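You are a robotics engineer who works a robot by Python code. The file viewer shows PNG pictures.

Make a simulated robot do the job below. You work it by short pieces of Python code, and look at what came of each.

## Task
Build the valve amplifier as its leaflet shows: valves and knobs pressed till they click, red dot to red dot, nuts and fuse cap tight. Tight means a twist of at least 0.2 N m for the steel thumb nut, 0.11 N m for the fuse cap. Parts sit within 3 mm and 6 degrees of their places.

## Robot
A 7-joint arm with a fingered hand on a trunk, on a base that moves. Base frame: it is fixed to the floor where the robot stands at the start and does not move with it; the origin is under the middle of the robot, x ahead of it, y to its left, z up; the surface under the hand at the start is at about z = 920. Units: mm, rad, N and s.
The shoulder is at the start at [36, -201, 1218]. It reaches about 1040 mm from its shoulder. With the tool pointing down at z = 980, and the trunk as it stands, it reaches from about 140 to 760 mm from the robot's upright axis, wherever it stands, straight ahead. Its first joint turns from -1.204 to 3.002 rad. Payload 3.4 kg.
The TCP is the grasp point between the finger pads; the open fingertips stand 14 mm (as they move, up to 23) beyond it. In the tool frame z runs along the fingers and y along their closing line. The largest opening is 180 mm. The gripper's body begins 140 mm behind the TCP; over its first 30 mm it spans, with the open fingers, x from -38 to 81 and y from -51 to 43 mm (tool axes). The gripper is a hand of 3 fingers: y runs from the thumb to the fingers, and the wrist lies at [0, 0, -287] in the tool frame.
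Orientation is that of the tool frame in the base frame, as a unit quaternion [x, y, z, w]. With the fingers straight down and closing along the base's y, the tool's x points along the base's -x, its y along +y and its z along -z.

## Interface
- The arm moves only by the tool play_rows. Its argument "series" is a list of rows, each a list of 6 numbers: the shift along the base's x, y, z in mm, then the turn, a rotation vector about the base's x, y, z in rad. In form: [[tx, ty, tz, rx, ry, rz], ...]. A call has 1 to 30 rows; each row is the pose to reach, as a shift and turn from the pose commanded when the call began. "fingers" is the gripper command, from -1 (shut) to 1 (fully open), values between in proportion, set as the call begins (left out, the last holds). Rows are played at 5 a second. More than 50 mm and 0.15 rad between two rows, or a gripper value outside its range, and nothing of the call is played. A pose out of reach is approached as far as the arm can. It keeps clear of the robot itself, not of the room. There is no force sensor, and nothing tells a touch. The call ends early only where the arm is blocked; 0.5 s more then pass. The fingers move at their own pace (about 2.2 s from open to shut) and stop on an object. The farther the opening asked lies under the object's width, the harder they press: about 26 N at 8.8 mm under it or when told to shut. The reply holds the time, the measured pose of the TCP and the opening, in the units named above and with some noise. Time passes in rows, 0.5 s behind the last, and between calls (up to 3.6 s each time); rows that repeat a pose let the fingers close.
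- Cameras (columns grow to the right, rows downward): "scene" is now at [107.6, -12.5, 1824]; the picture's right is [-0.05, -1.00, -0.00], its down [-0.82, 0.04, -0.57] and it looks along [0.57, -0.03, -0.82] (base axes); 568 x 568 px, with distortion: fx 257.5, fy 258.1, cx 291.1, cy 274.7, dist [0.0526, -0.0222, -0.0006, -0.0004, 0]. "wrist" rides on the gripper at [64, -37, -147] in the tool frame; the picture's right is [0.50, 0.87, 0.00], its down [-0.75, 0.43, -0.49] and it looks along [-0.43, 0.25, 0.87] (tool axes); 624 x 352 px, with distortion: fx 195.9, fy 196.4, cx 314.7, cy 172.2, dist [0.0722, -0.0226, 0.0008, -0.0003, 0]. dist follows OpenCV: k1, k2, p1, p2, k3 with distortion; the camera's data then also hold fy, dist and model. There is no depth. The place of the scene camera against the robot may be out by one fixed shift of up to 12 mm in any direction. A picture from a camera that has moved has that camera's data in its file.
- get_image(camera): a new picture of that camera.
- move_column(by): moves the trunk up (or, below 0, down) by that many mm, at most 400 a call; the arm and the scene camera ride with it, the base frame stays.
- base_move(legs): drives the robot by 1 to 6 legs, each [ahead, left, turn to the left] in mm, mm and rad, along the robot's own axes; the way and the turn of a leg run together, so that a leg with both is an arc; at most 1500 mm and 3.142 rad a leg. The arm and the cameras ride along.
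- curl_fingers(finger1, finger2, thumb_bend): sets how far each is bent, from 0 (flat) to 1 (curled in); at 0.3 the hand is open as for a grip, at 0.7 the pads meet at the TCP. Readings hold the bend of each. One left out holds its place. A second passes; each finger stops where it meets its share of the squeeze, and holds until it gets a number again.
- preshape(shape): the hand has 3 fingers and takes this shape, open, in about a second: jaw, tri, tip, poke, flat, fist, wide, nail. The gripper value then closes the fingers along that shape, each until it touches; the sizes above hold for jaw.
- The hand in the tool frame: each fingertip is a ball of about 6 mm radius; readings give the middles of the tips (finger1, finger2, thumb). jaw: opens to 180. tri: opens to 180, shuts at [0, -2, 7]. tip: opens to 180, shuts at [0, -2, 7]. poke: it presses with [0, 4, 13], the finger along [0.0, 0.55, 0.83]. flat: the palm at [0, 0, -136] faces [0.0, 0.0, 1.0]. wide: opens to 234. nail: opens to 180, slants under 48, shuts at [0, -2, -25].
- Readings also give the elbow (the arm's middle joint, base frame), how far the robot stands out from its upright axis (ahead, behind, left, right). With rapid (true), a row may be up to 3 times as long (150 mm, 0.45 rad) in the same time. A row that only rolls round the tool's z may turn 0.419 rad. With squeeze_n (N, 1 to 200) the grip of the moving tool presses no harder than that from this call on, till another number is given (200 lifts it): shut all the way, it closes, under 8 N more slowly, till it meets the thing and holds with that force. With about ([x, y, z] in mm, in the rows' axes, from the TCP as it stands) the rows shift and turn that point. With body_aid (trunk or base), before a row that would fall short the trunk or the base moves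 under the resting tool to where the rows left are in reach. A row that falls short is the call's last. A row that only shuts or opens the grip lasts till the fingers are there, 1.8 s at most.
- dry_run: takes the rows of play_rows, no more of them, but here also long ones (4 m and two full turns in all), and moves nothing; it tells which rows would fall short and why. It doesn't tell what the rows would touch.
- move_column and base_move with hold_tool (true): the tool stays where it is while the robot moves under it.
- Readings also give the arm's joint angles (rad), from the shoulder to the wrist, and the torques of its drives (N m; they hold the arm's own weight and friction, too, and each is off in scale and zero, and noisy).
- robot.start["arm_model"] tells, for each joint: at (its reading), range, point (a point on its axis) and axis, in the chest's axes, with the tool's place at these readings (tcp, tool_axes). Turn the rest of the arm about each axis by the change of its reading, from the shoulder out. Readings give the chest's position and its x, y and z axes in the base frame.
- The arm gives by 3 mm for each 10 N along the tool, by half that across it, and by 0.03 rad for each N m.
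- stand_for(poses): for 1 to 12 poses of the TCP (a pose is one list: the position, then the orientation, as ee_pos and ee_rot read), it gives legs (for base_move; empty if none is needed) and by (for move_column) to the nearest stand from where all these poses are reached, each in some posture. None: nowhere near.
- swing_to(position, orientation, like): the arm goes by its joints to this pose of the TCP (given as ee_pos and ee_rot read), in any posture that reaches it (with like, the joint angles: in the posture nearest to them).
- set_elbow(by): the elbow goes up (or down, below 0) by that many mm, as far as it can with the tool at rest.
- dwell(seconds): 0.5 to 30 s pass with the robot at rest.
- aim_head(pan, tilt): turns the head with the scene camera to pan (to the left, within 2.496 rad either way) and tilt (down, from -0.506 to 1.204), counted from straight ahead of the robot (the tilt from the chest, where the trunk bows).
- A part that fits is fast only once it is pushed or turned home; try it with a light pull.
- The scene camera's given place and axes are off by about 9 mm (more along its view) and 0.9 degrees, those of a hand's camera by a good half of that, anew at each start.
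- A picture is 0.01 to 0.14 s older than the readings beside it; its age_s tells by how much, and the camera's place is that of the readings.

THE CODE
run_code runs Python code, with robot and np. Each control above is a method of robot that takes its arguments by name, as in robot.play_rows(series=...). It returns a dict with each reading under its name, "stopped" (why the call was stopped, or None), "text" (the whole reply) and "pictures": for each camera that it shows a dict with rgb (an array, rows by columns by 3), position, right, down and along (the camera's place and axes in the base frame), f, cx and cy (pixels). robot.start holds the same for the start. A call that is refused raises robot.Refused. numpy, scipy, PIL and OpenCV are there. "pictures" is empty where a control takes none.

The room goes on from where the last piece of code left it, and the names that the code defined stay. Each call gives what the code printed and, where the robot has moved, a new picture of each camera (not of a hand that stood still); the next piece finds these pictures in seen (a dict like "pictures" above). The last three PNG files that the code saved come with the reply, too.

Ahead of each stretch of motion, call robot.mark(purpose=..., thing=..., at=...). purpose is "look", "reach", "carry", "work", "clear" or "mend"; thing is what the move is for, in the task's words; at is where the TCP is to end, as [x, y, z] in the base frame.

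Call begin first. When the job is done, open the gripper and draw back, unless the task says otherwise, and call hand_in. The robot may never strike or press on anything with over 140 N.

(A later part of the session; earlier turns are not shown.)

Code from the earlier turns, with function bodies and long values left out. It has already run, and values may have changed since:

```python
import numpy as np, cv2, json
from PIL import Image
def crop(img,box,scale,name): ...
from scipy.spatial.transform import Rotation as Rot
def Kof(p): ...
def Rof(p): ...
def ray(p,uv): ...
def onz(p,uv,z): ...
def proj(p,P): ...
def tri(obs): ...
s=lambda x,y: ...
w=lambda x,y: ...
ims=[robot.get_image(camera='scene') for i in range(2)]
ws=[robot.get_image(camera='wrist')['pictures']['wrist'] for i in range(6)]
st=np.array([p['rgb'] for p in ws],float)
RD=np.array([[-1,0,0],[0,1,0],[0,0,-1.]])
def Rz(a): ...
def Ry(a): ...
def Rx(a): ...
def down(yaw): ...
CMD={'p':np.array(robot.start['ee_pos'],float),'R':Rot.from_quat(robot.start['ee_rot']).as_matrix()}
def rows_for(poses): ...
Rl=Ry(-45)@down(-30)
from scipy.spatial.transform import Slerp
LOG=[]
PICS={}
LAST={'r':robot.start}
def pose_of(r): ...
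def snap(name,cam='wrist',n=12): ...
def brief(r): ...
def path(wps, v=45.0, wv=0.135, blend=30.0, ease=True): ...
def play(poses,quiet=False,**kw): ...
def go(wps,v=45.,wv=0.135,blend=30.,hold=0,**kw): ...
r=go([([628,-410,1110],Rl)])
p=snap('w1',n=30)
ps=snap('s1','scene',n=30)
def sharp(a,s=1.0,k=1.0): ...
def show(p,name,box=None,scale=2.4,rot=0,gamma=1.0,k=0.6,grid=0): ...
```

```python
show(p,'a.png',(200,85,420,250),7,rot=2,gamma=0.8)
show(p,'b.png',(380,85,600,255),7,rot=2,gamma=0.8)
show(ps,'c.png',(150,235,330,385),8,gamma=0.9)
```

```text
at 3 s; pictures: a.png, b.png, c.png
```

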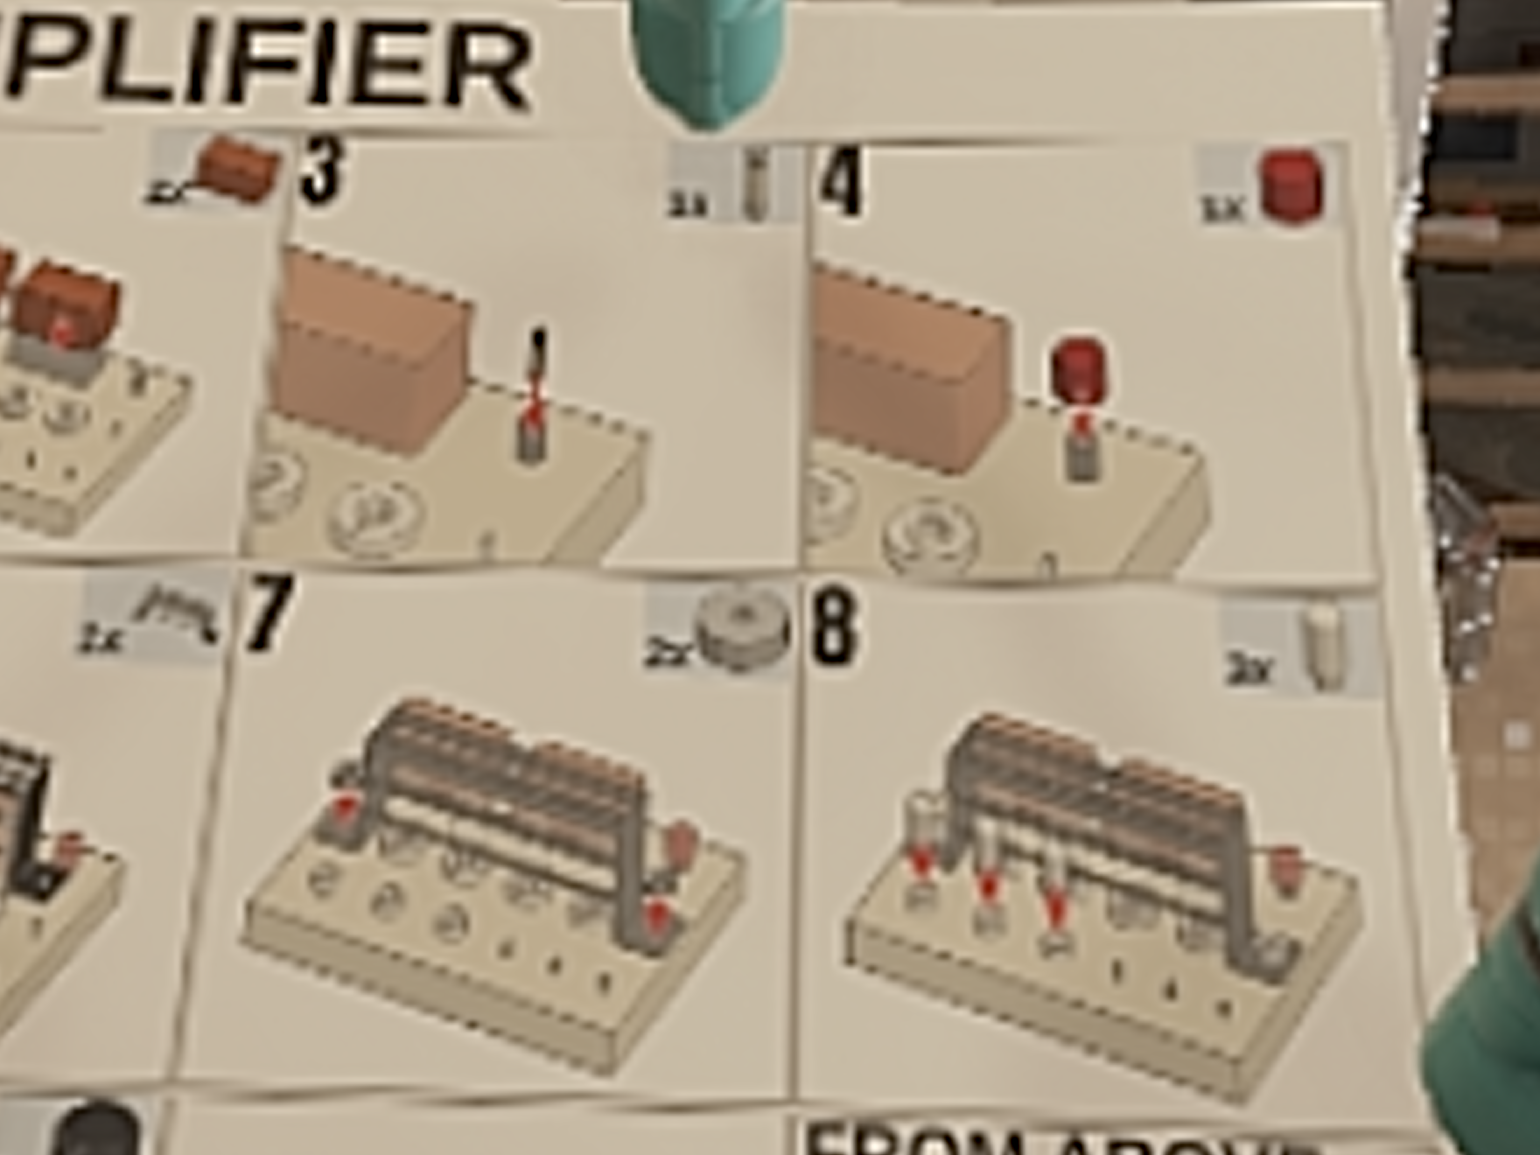

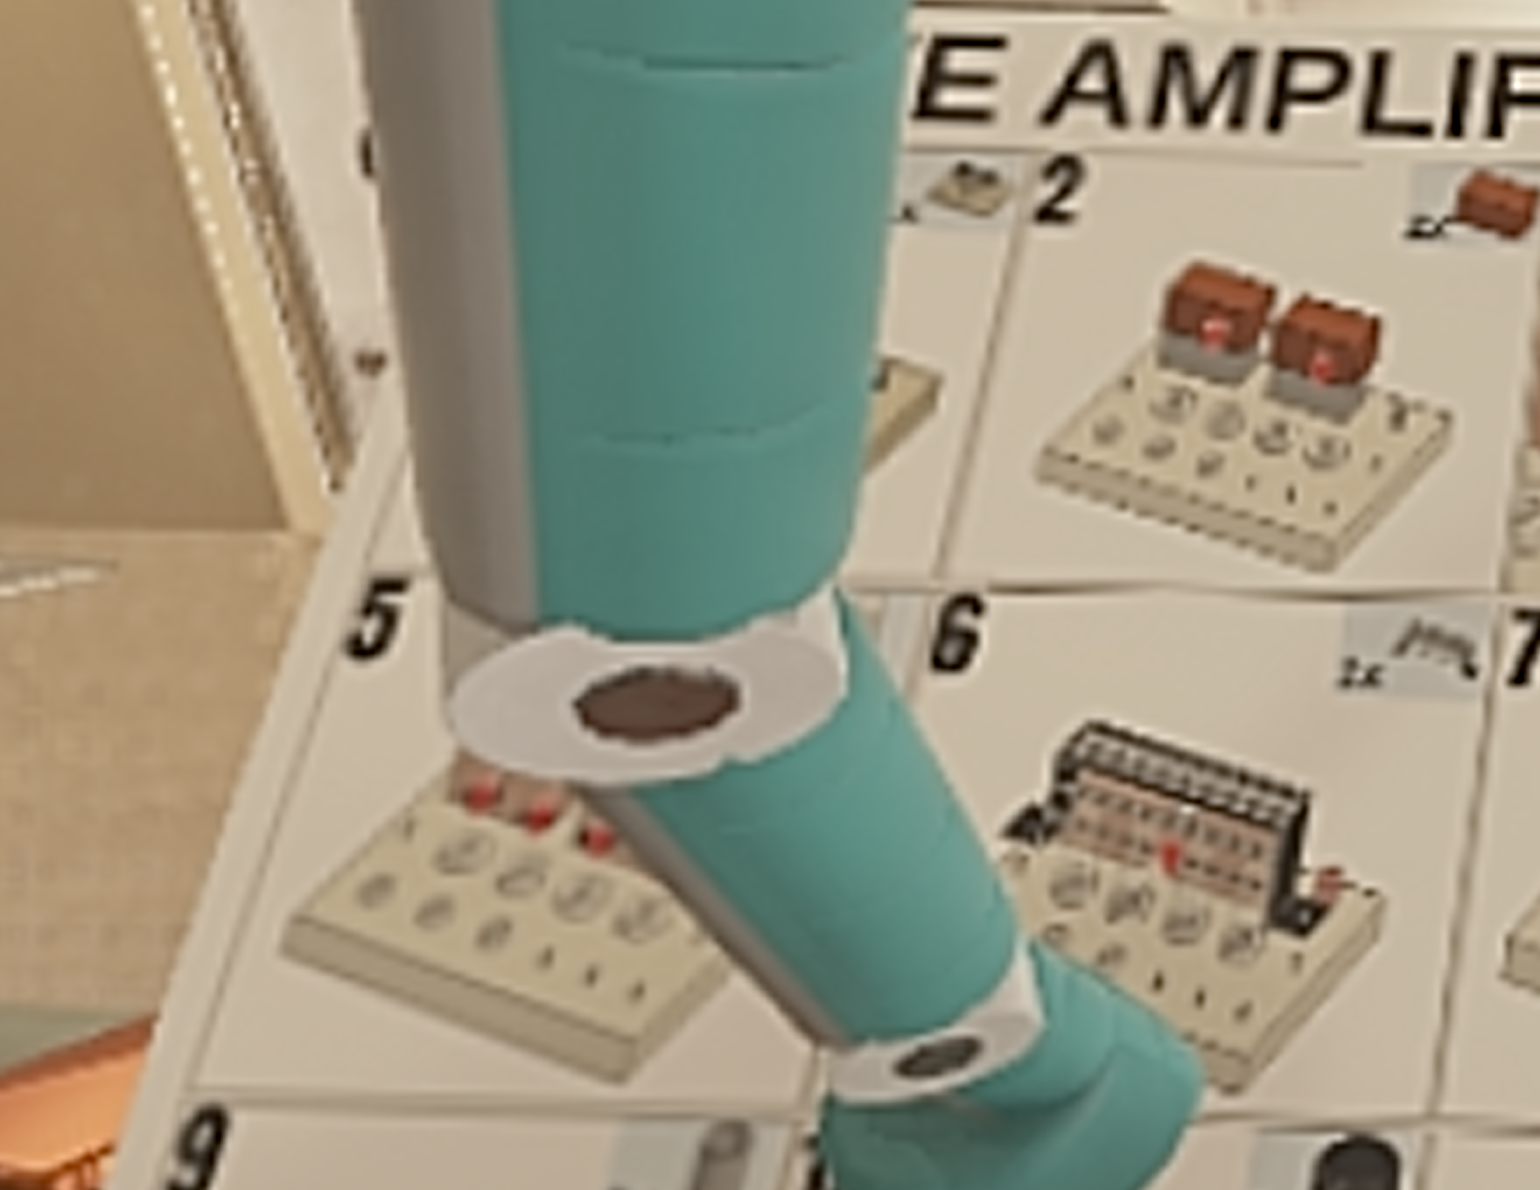

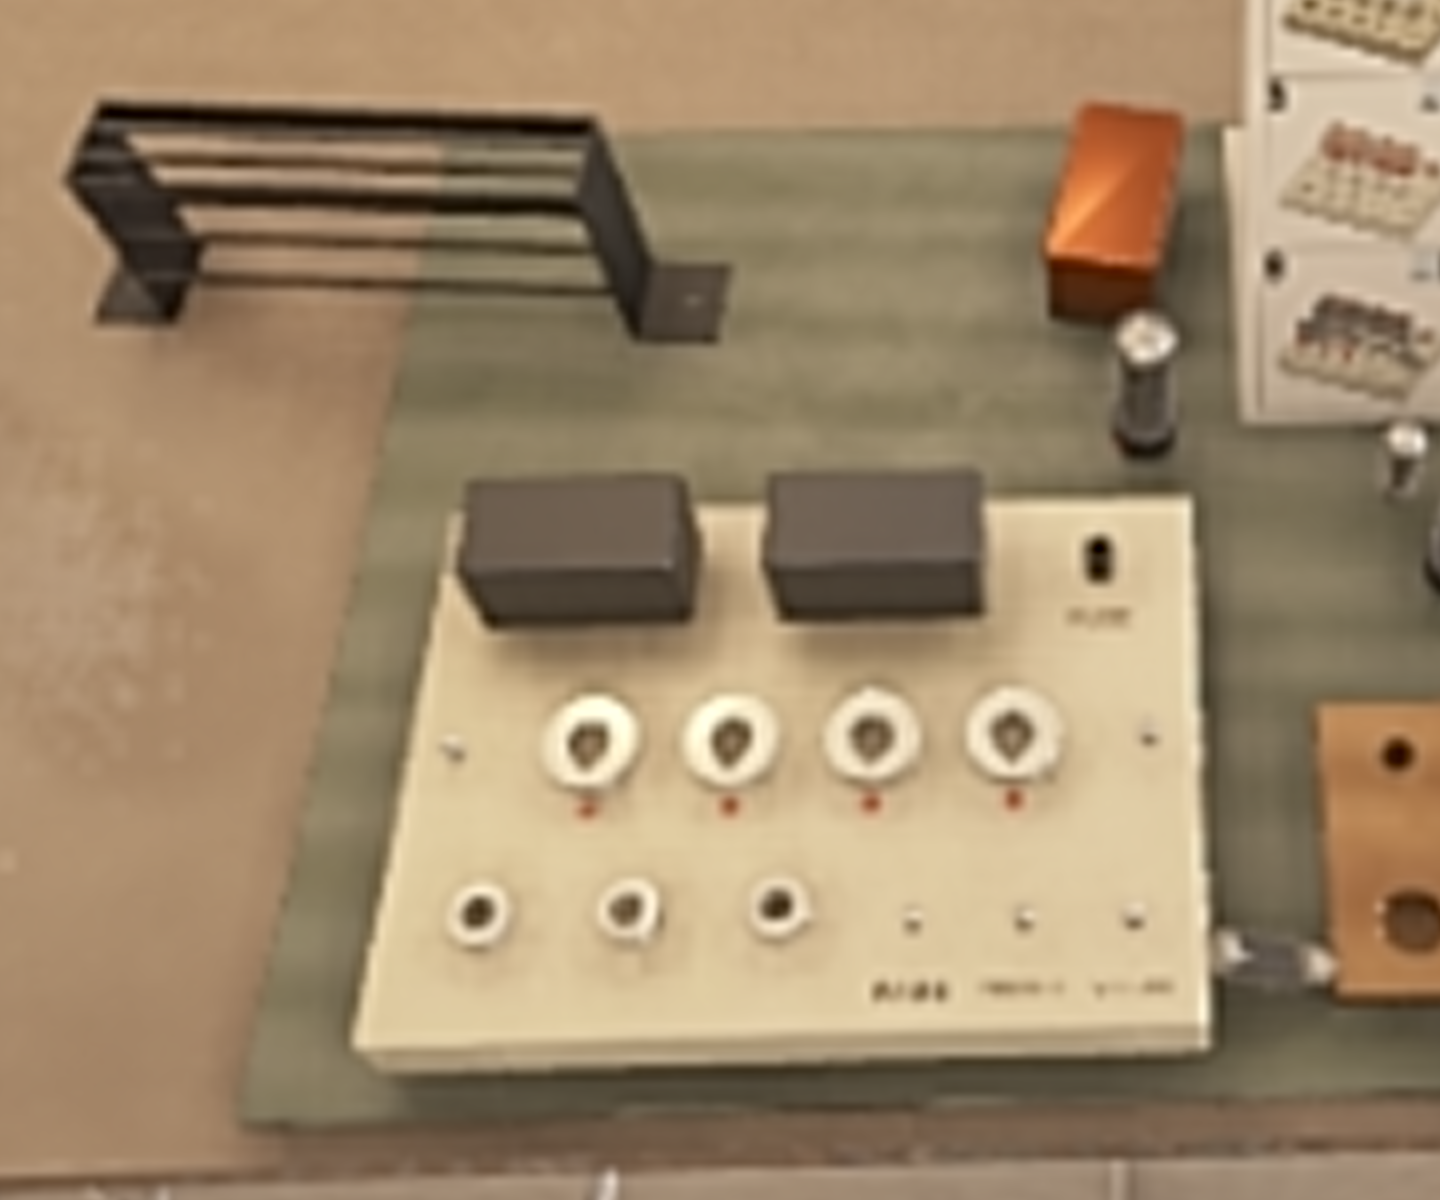

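```python
def toolpts(p,pts):
    P,R=pose_of(p['read']); return np.array(pts,float)@R.T+P
w0=PICS['w0']; w1=PICS['w1']
for q in (w0,w1):
    P,R=pose_of(q['read']); print('cam in tool',R.T@(q['position']-P),(Rof(q)@R).round(4).tolist())
    print(proj(q,toolpts(q,q['read']['fingertips'])), proj(q,toolpts(q,[[0,0,0]])))
def mark(a,box,scale,uvs,col=(255,0,0),r=3):
    for uv in np.atleast_2d(uvs):
        cv2.circle(a,(int(round((uv[0]+.5-box[0])*scale-.5)),int(round((uv[1]+.5-box[1])*scale-.5))),r,col,-1)
    return a
tiles=[]
for box in [(140,55,240,155),(270,210,370,310),(410,55,510,155)]:
    a=show(w0,None,box,5,gamma=0.7,grid=20); mark(a,box,5,proj(w0,toolpts(w0,w0['read']['fingertips']))); tiles.append(a)
Image.fromarray(np.hstack(tiles)).save('a.png')
s0=PICS['s0']; box=(310,170,420,330); a=show(s0,None,box,7,grid=20); mark(a,box,7,proj(s0,toolpts(s0,s0['read']['fingertips'])))
s1=PICS['s1']; box2=(355,190,465,350); b=show(s1,None,box2,7,grid=20); mark(b,box2,7,proj(s1,toolpts(s1,s1['read']['fingertips'])))
Image.fromarray(np.hstack([a,b])).save('b.png')
print(s0['position'],s1['position'],s0['along'],s1['along'])
```

```text
cam in tool [  63.39  -37.21 -147.25] [[0.4986, 0.8668, 0.0021], [-0.7538, 0.4347, -0.4928], [-0.4281, 0.2441, 0.8701]]
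[[429.59  98.23]
 [316.06 237.41]
 [201.53  97.87]] [315.83 161.92]
cam in tool [  63.84  -36.4  -146.11] [[0.4985, 0.8669, 0.0018], [-0.7541, 0.4347, -0.4924], [-0.4276, 0.2441, 0.8704]]
[[428.99  98.59]
 [315.2  238.32]
 [199.38  98.19]] [314.69 162.6 ]
[ 107.6  -12.5 1824. ] [ 105.2  -15.4 1825.4] [ 0.57 -0.03 -0.82] [ 0.57 -0.02 -0.82]
at 3 s; pictures: a.png, b.png
```

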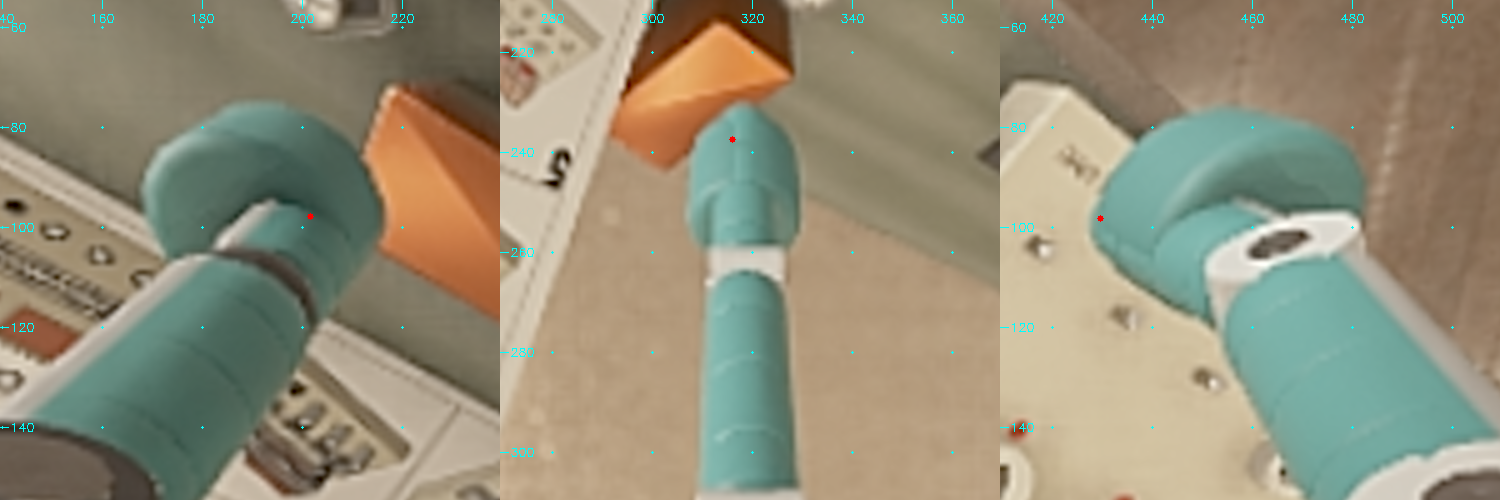

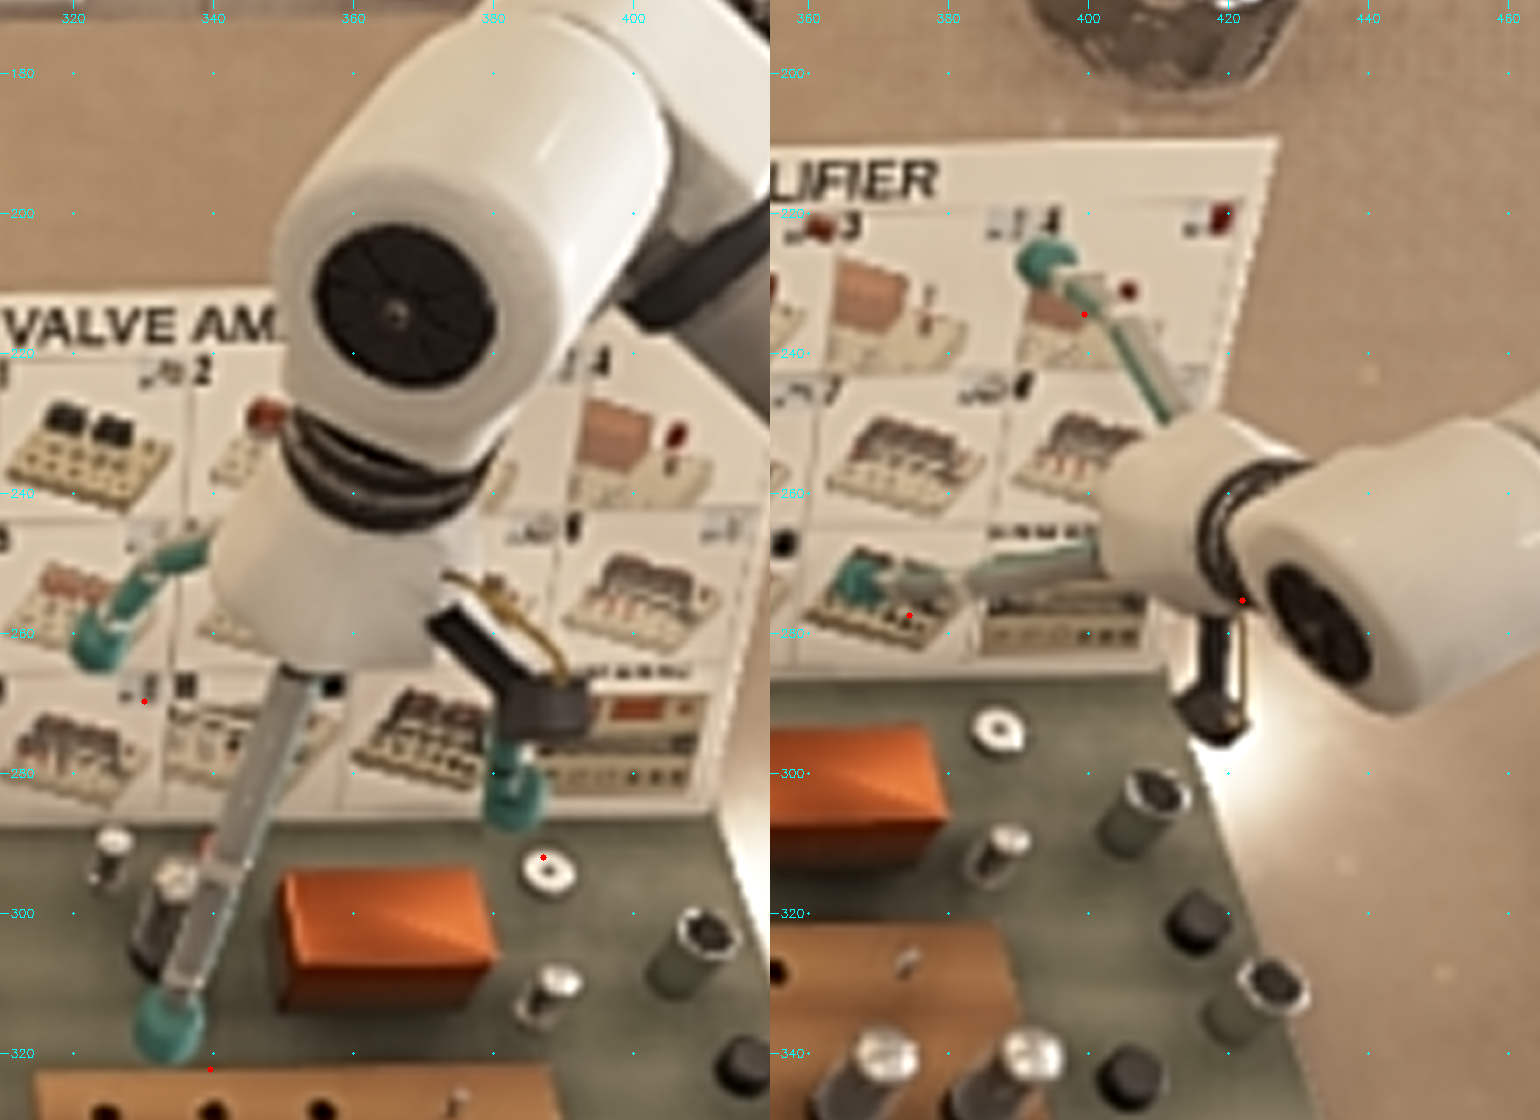

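```python
print(LAST['r']['text'])
for q in (LAST['r']['pictures']['wrist'],w1,robot.get_image(camera='wrist')['pictures']['wrist']):
    print(q['position'],np.round(q['along'],4).tolist(),np.round(q['right'],4).tolist(),q['age_s'])
for q in (LAST['r']['pictures']['scene'],s1):
    print(q['position'],np.round(q['along'],4).tolist(),q['age_s'])
print(robot.get_image(camera='wrist')['text'])
import os; print(os.listdir('.')[:40])
show(w0,'a.png',(120,0,330,200),7,grid=20)
show(w0,'b.png',(290,0,500,200),7,grid=20)
```

```text
t: 2.9
ee_pos: [626.1, -410.8, 1112.8]
ee_rot: [0.239, 0.893, 0.099, 0.369]
width: 180.2
shape: jaw
bend: [0.3, 0.3, 0.3]
fingertips: [[82.9, 47.7, 6.9], [-83.4, 48.6, 7.2], [0.0, -96.6, 7.5]]
joint angles: [1.909, 1.428, -1.567, 1.847, -1.792, 1.124, 2.562]
joint torques: [12.94, -5.98, 11.03, -0.25, 0.4, -0.54, -0.07]
elbow: [118.2, -577.3, 1246.0]
joints allow a turn about the tool's z of: [0.349, -5.411]
trunk travel left (down, up): [-325.0, 217.0]
robot x, y, heading: [0.3, -0.7, -0.002]
stands out: [709.0, 257.0, 238.0, 653.0]
chest position: [18.9, -7.8, 1220.3]
chest axes: [[0.9986, 0.0003, -0.0534], [0.0, 1.0, 0.006], [0.0534, -0.006, 0.9986]]
head pan, tilt: [-0.052, 0.963]
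Traceback (most recent call last):
  File "code9", line 3, in <module>
    for q in (LAST['r']['pictures']['wrist'],w1,robot.get_image(camera='wrist')['pictures']['wrist']):
              ~~~~~~~~~~~~~~~~~~~~~^^^^^^^^^
KeyError: 'wrist'
at 3 s; pictures: none, as the robot has not moved
```

```python
for q in (seen.get('wrist'),w1,robot.get_image(camera='wrist')['pictures']['wrist']):
    if q: print(q['position'],np.round(q['along'],4).tolist(),np.round(q['right'],4).tolist(),q['age_s'])
print(robot.get_image(camera='wrist')['text'])
w0=snap_w0=PICS['w0']
show(w0,'a.png',(120,0,330,200),7,grid=20)
show(w0,'b.png',(290,0,500,200),7,grid=20)
show(w0,'c.png',(280,150,490,330),7,grid=20)
```

```text
[ 470.9 -410.5 1164.4] [0.9632, -0.0018, -0.2688] [0.0019, 1.0, -0.0] 0.103
[ 470.9 -410.5 1164.4] [0.9632, -0.0018, -0.2688] [0.0019, 1.0, -0.0] 0.103
[ 470.9 -410.5 1164.4] [0.9632, -0.0018, -0.2688] [0.0019, 1.0, -0.0] 0.103
taken
at 3 s; pictures: a.png, b.png, c.png
```

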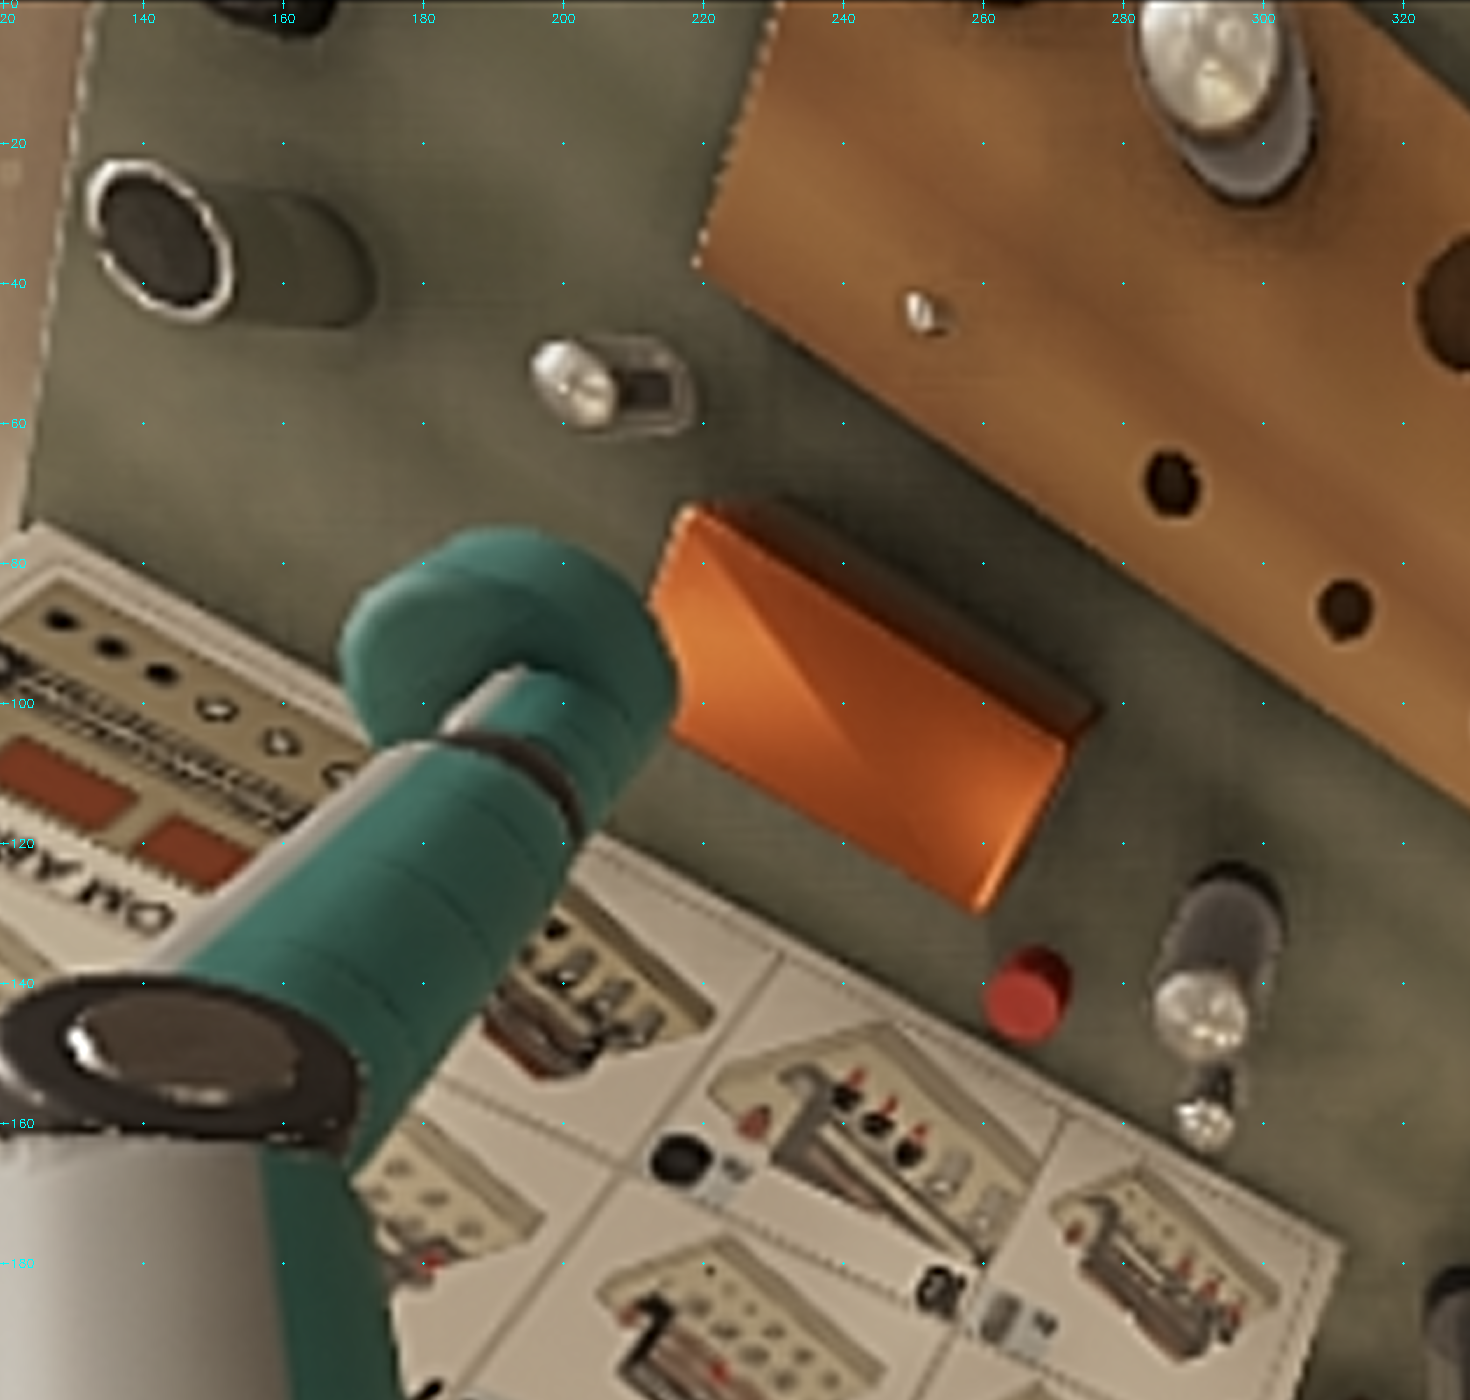

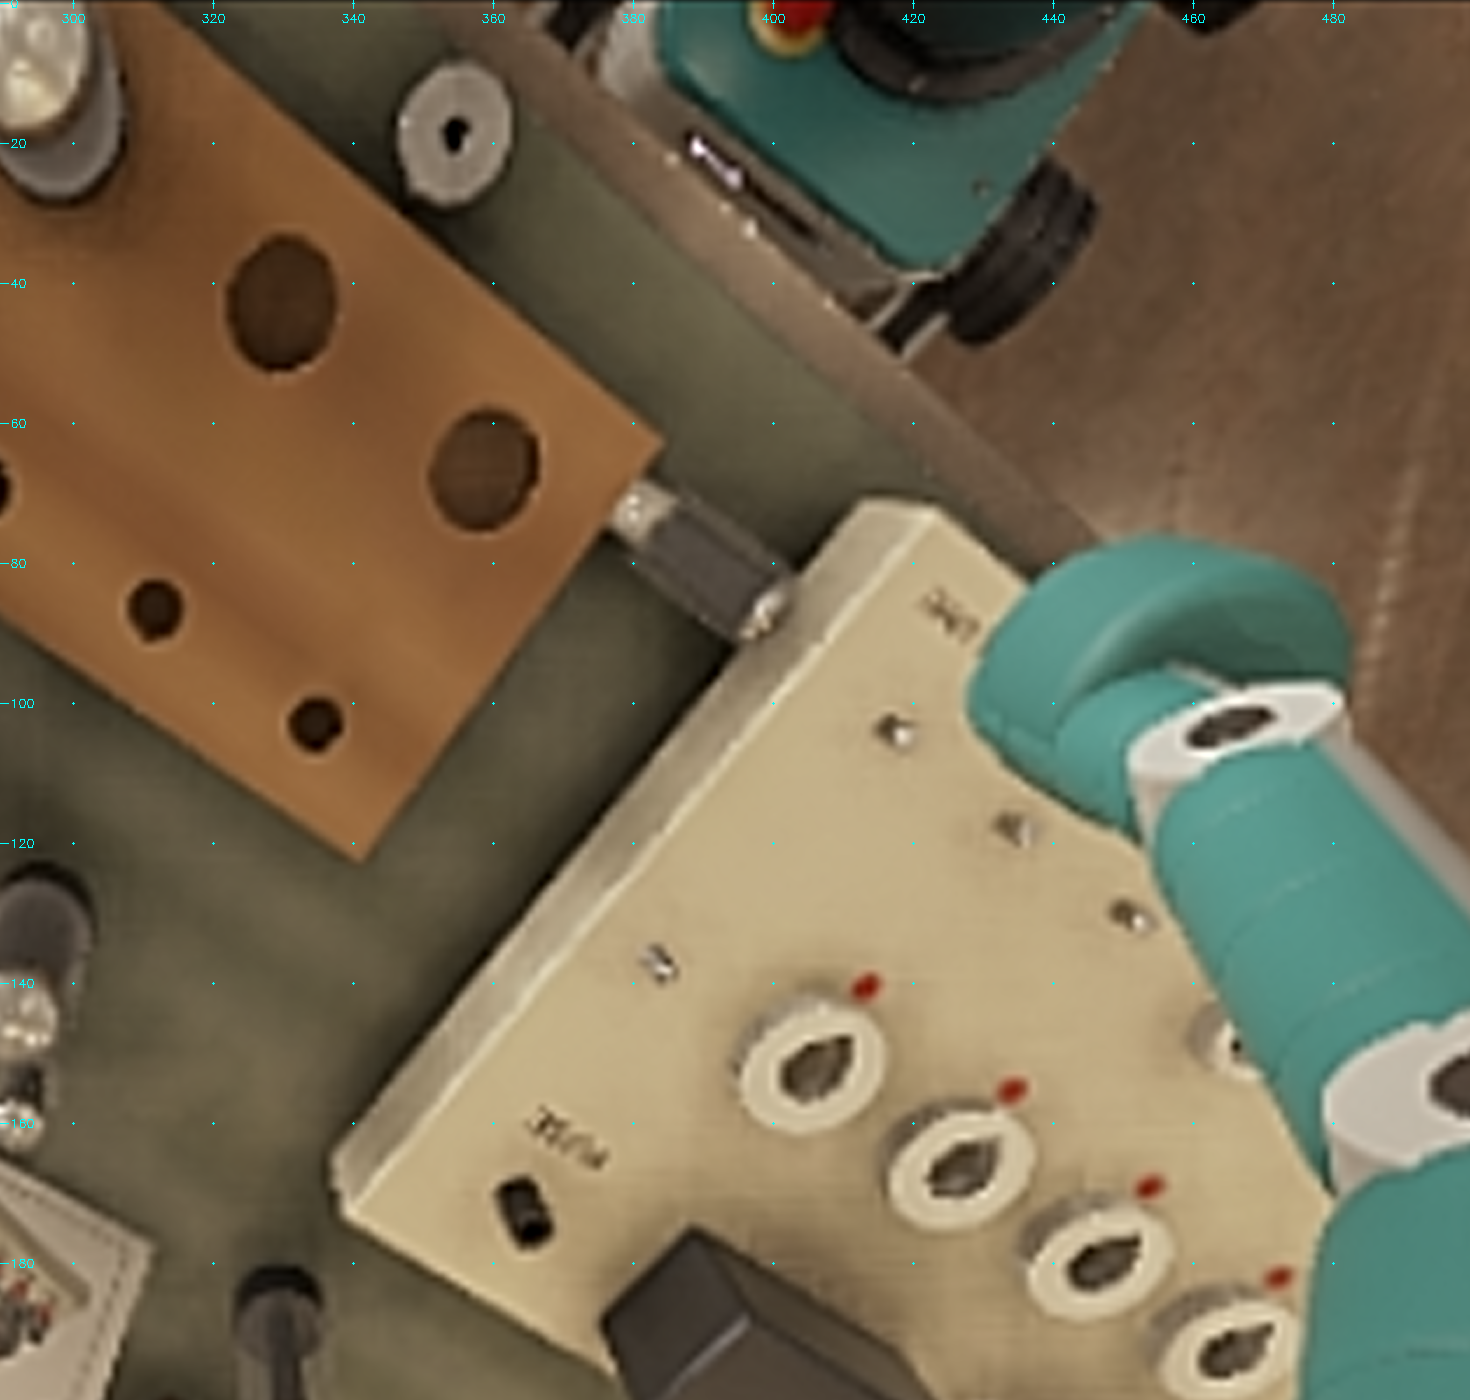

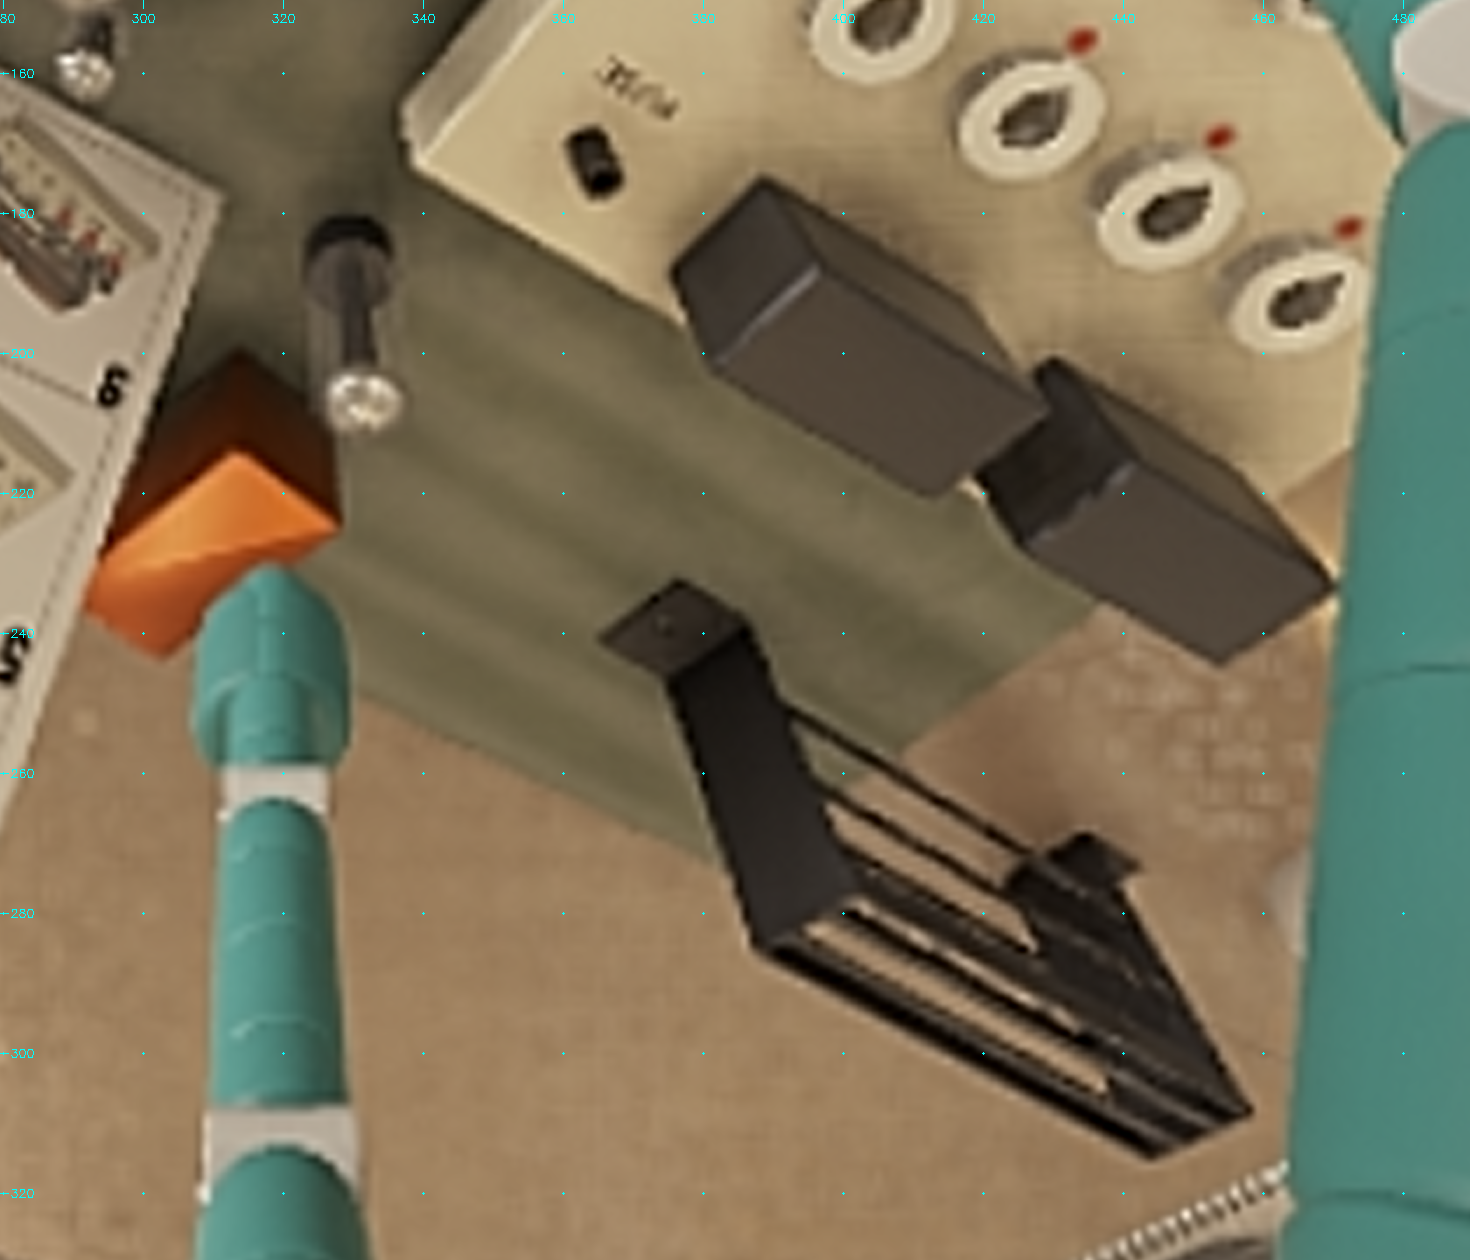

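```python
robot.mark(purpose='look',thing='parts on the mat',at=[450,-370,1085])
r=go([([450,-370,1085],down(20))],hold=2)
p=snap('w2'); snap('s2','scene'); show(p,'a.png',grid=0)
P,R=pose_of(p['read']); print('cam in tool',R.T@(p['position']-P)); print(r['text'])
```

```text
t 5.4 stop None pos [ 447.4 -370.  1085.9] dp [-2.6  0.   0.9] drot(deg) [-0.11 -0.02 -0.08] w 180.2 bend [0.3, 0.3, 0.3]
   tips [[82.9, 47.7, 6.9], [-83.4, 48.6, 7.2], [0.0, -96.6, 7.5]] q [1.997, 1.279, -1.606, 1.773, -1.403, 1.864, 1.738] tau [14.13, -7.05, 9.52, -1.38, 0.86, -0.02, -0.11]
cam in tool [  61.31  -38.72 -147.9 ]
t: 5.4
ee_pos: [447.4, -370.0, 1085.9]
ee_rot: [-0.173, 0.985, -0.001, 0.0]
width: 180.2
shape: jaw
bend: [0.3, 0.3, 0.3]
fingertips: [[82.9, 47.7, 6.9], [-83.4, 48.6, 7.2], [0.0, -96.6, 7.5]]
joint angles: [1.997, 1.279, -1.606, 1.773, -1.403, 1.864, 1.738]
joint torques: [14.13, -7.05, 9.52, -1.38, 0.86, -0.02, -0.11]
elbow: [167.2, -560.5, 1268.2]
joints allow a turn about the tool's z of: [1.222, -4.712]
trunk travel left (down, up): [-325.0, 217.0]
robot x, y, heading: [0.3, -0.7, -0.002]
stands out: [533.0, 256.0, 238.0, 637.0]
chest position: [18.6, -7.3, 1218.8]
chest axes: [[0.9985, 0.0002, -0.0542], [0.0001, 1.0, 0.0057], [0.0542, -0.0057, 0.9985]]
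head pan, tilt: [-0.052, 0.963]
at 5 s; pictures: scene, wrist, a.png
```

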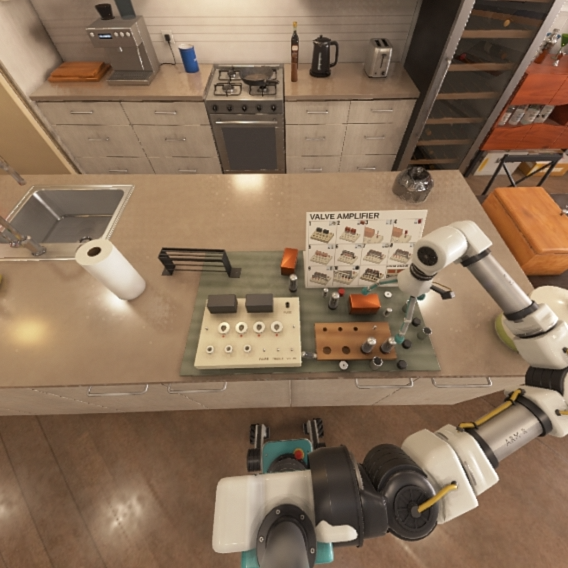

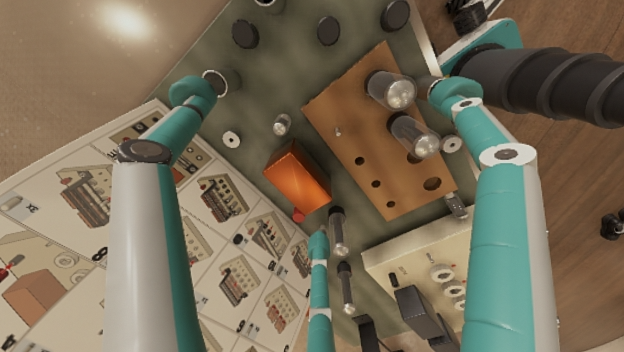

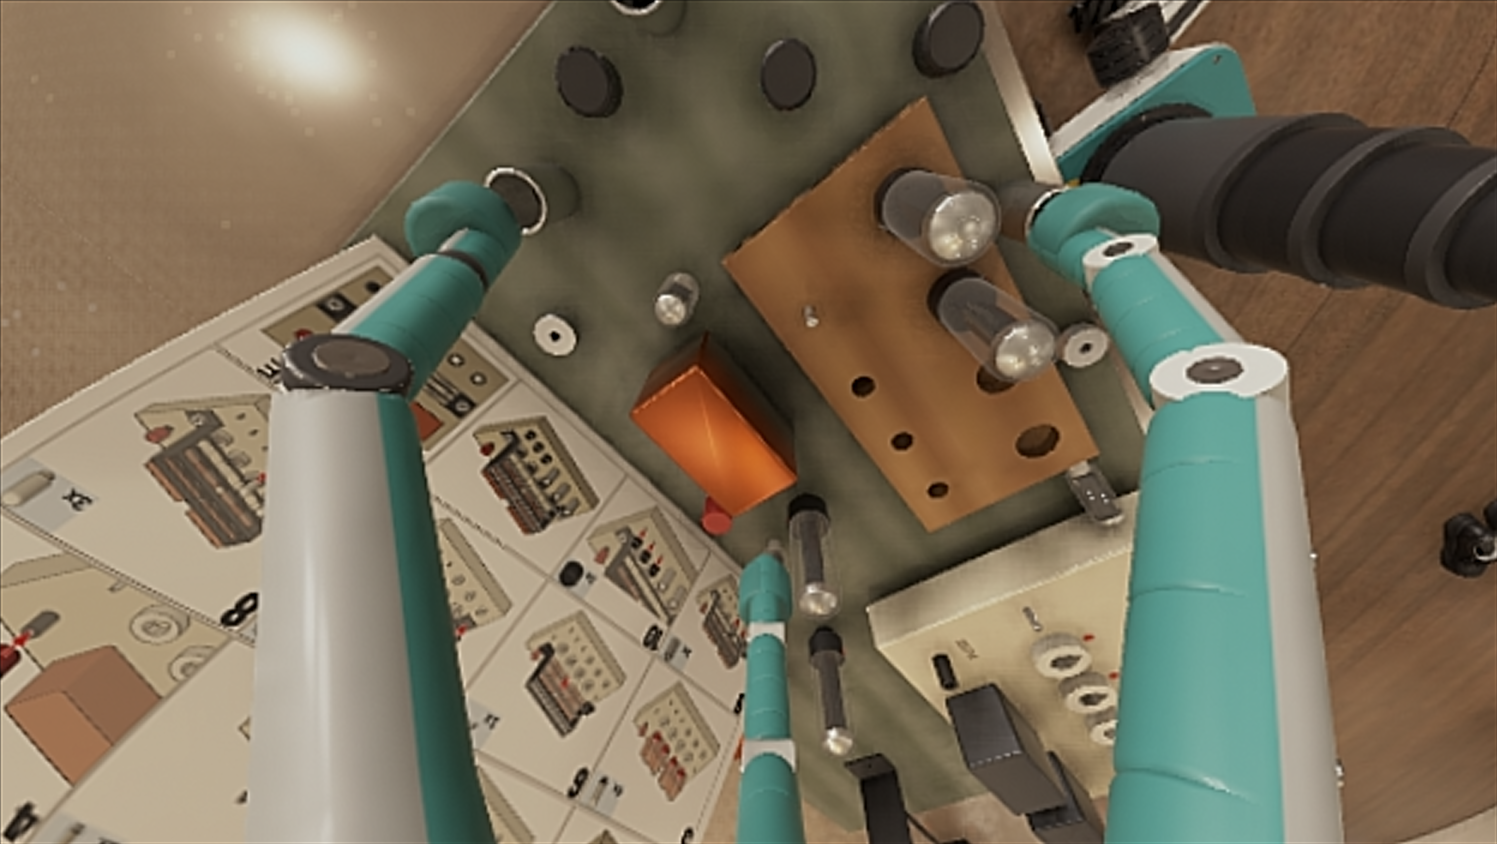

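```python
# nominal camera mount in the tool frame
th=np.radians(29.5)
Cs=[Rof(PICS[k])@pose_of(PICS[k]['read'])[1] for k in ('w0','w1','w2')]
RC0=Rot.from_matrix(Cs).mean().as_matrix(); print(RC0.round(4).tolist())
for k in ('w0','w1','w2'):
    q=PICS[k]; Rt=Rof(q).T@RC0; P,R=pose_of(q['read'])
    tcp=q['position']-Rt@np.array([64,-37,-147.])
    print(k,'tcp from cam',tcp,'read',P,'cmd',q['cmd'][0],'rot cam-read',np.degrees(Rot.from_matrix(Rt@R.T).as_rotvec()),'cam-cmd',np.degrees(Rot.from_matrix(Rt@q['cmd'][1].T).as_rotvec()))
AM=robot.start['arm_model']
def fk(r):
    q=np.array(r['joint angles'])-np.array(AM['at']); T=np.eye(4)
    for pt,ax,a in zip(AM['point'],AM['axis'],q):
        ax=np.array(ax)/np.linalg.norm(ax); Rj=Rot.from_rotvec(ax*a).as_matrix(); M=np.eye(4); M[:3,:3]=Rj; M[:3,3]=np.array(pt)-Rj@np.array(pt); T=T@M
    C=np.array(r['chest axes']).T; p=T[:3,:3]@np.array(AM['tcp'])+T[:3,3]
    return C@p+np.array(r['chest position']), C@T[:3,:3]@np.array(AM['tool_axes']).T
for k in ('w0','w1','w2'): print(k,fk(PICS[k]['read'])[0])
w2=PICS['w2']
show(w2,'a.png',(200,0,500,200),5,grid=20,gamma=0.7)
show(w2,'b.png',(240,130,500,352),5.5,grid=20,gamma=0.7)
```

```text
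[[0.4995, 0.8663, 0.0004], [-0.7534, 0.4346, -0.4934], [-0.4276, 0.2462, 0.8698]]
w0 tcp from cam [ 460.38 -196.14 1217.89] read [ 459.7 -195.6 1217.7] cmd [ 459.7 -195.6 1217.7] rot cam-read [-0.1  -0.01 -0.06] cam-cmd [-0.1  -0.01 -0.06]
w1 tcp from cam [ 626.98 -410.65 1112.3 ] read [ 626.1 -410.8 1112.8] cmd [ 628. -410. 1110.] rot cam-read [-0.01  0.07 -0.1 ] cam-cmd [-0.01  0.16 -0.07]
w2 tcp from cam [ 450.22 -370.09 1086.94] read [ 447.4 -370.  1085.9] cmd [ 450. -370. 1085.] rot cam-read [0.2  0.07 0.12] cam-cmd [0.08 0.05 0.05]
w0 [ 455.06 -191.46 1220.19]
w1 [ 623.77 -406.49 1116.67]
w2 [ 445.03 -365.95 1089.4 ]
at 5 s; pictures: a.png, b.png
```

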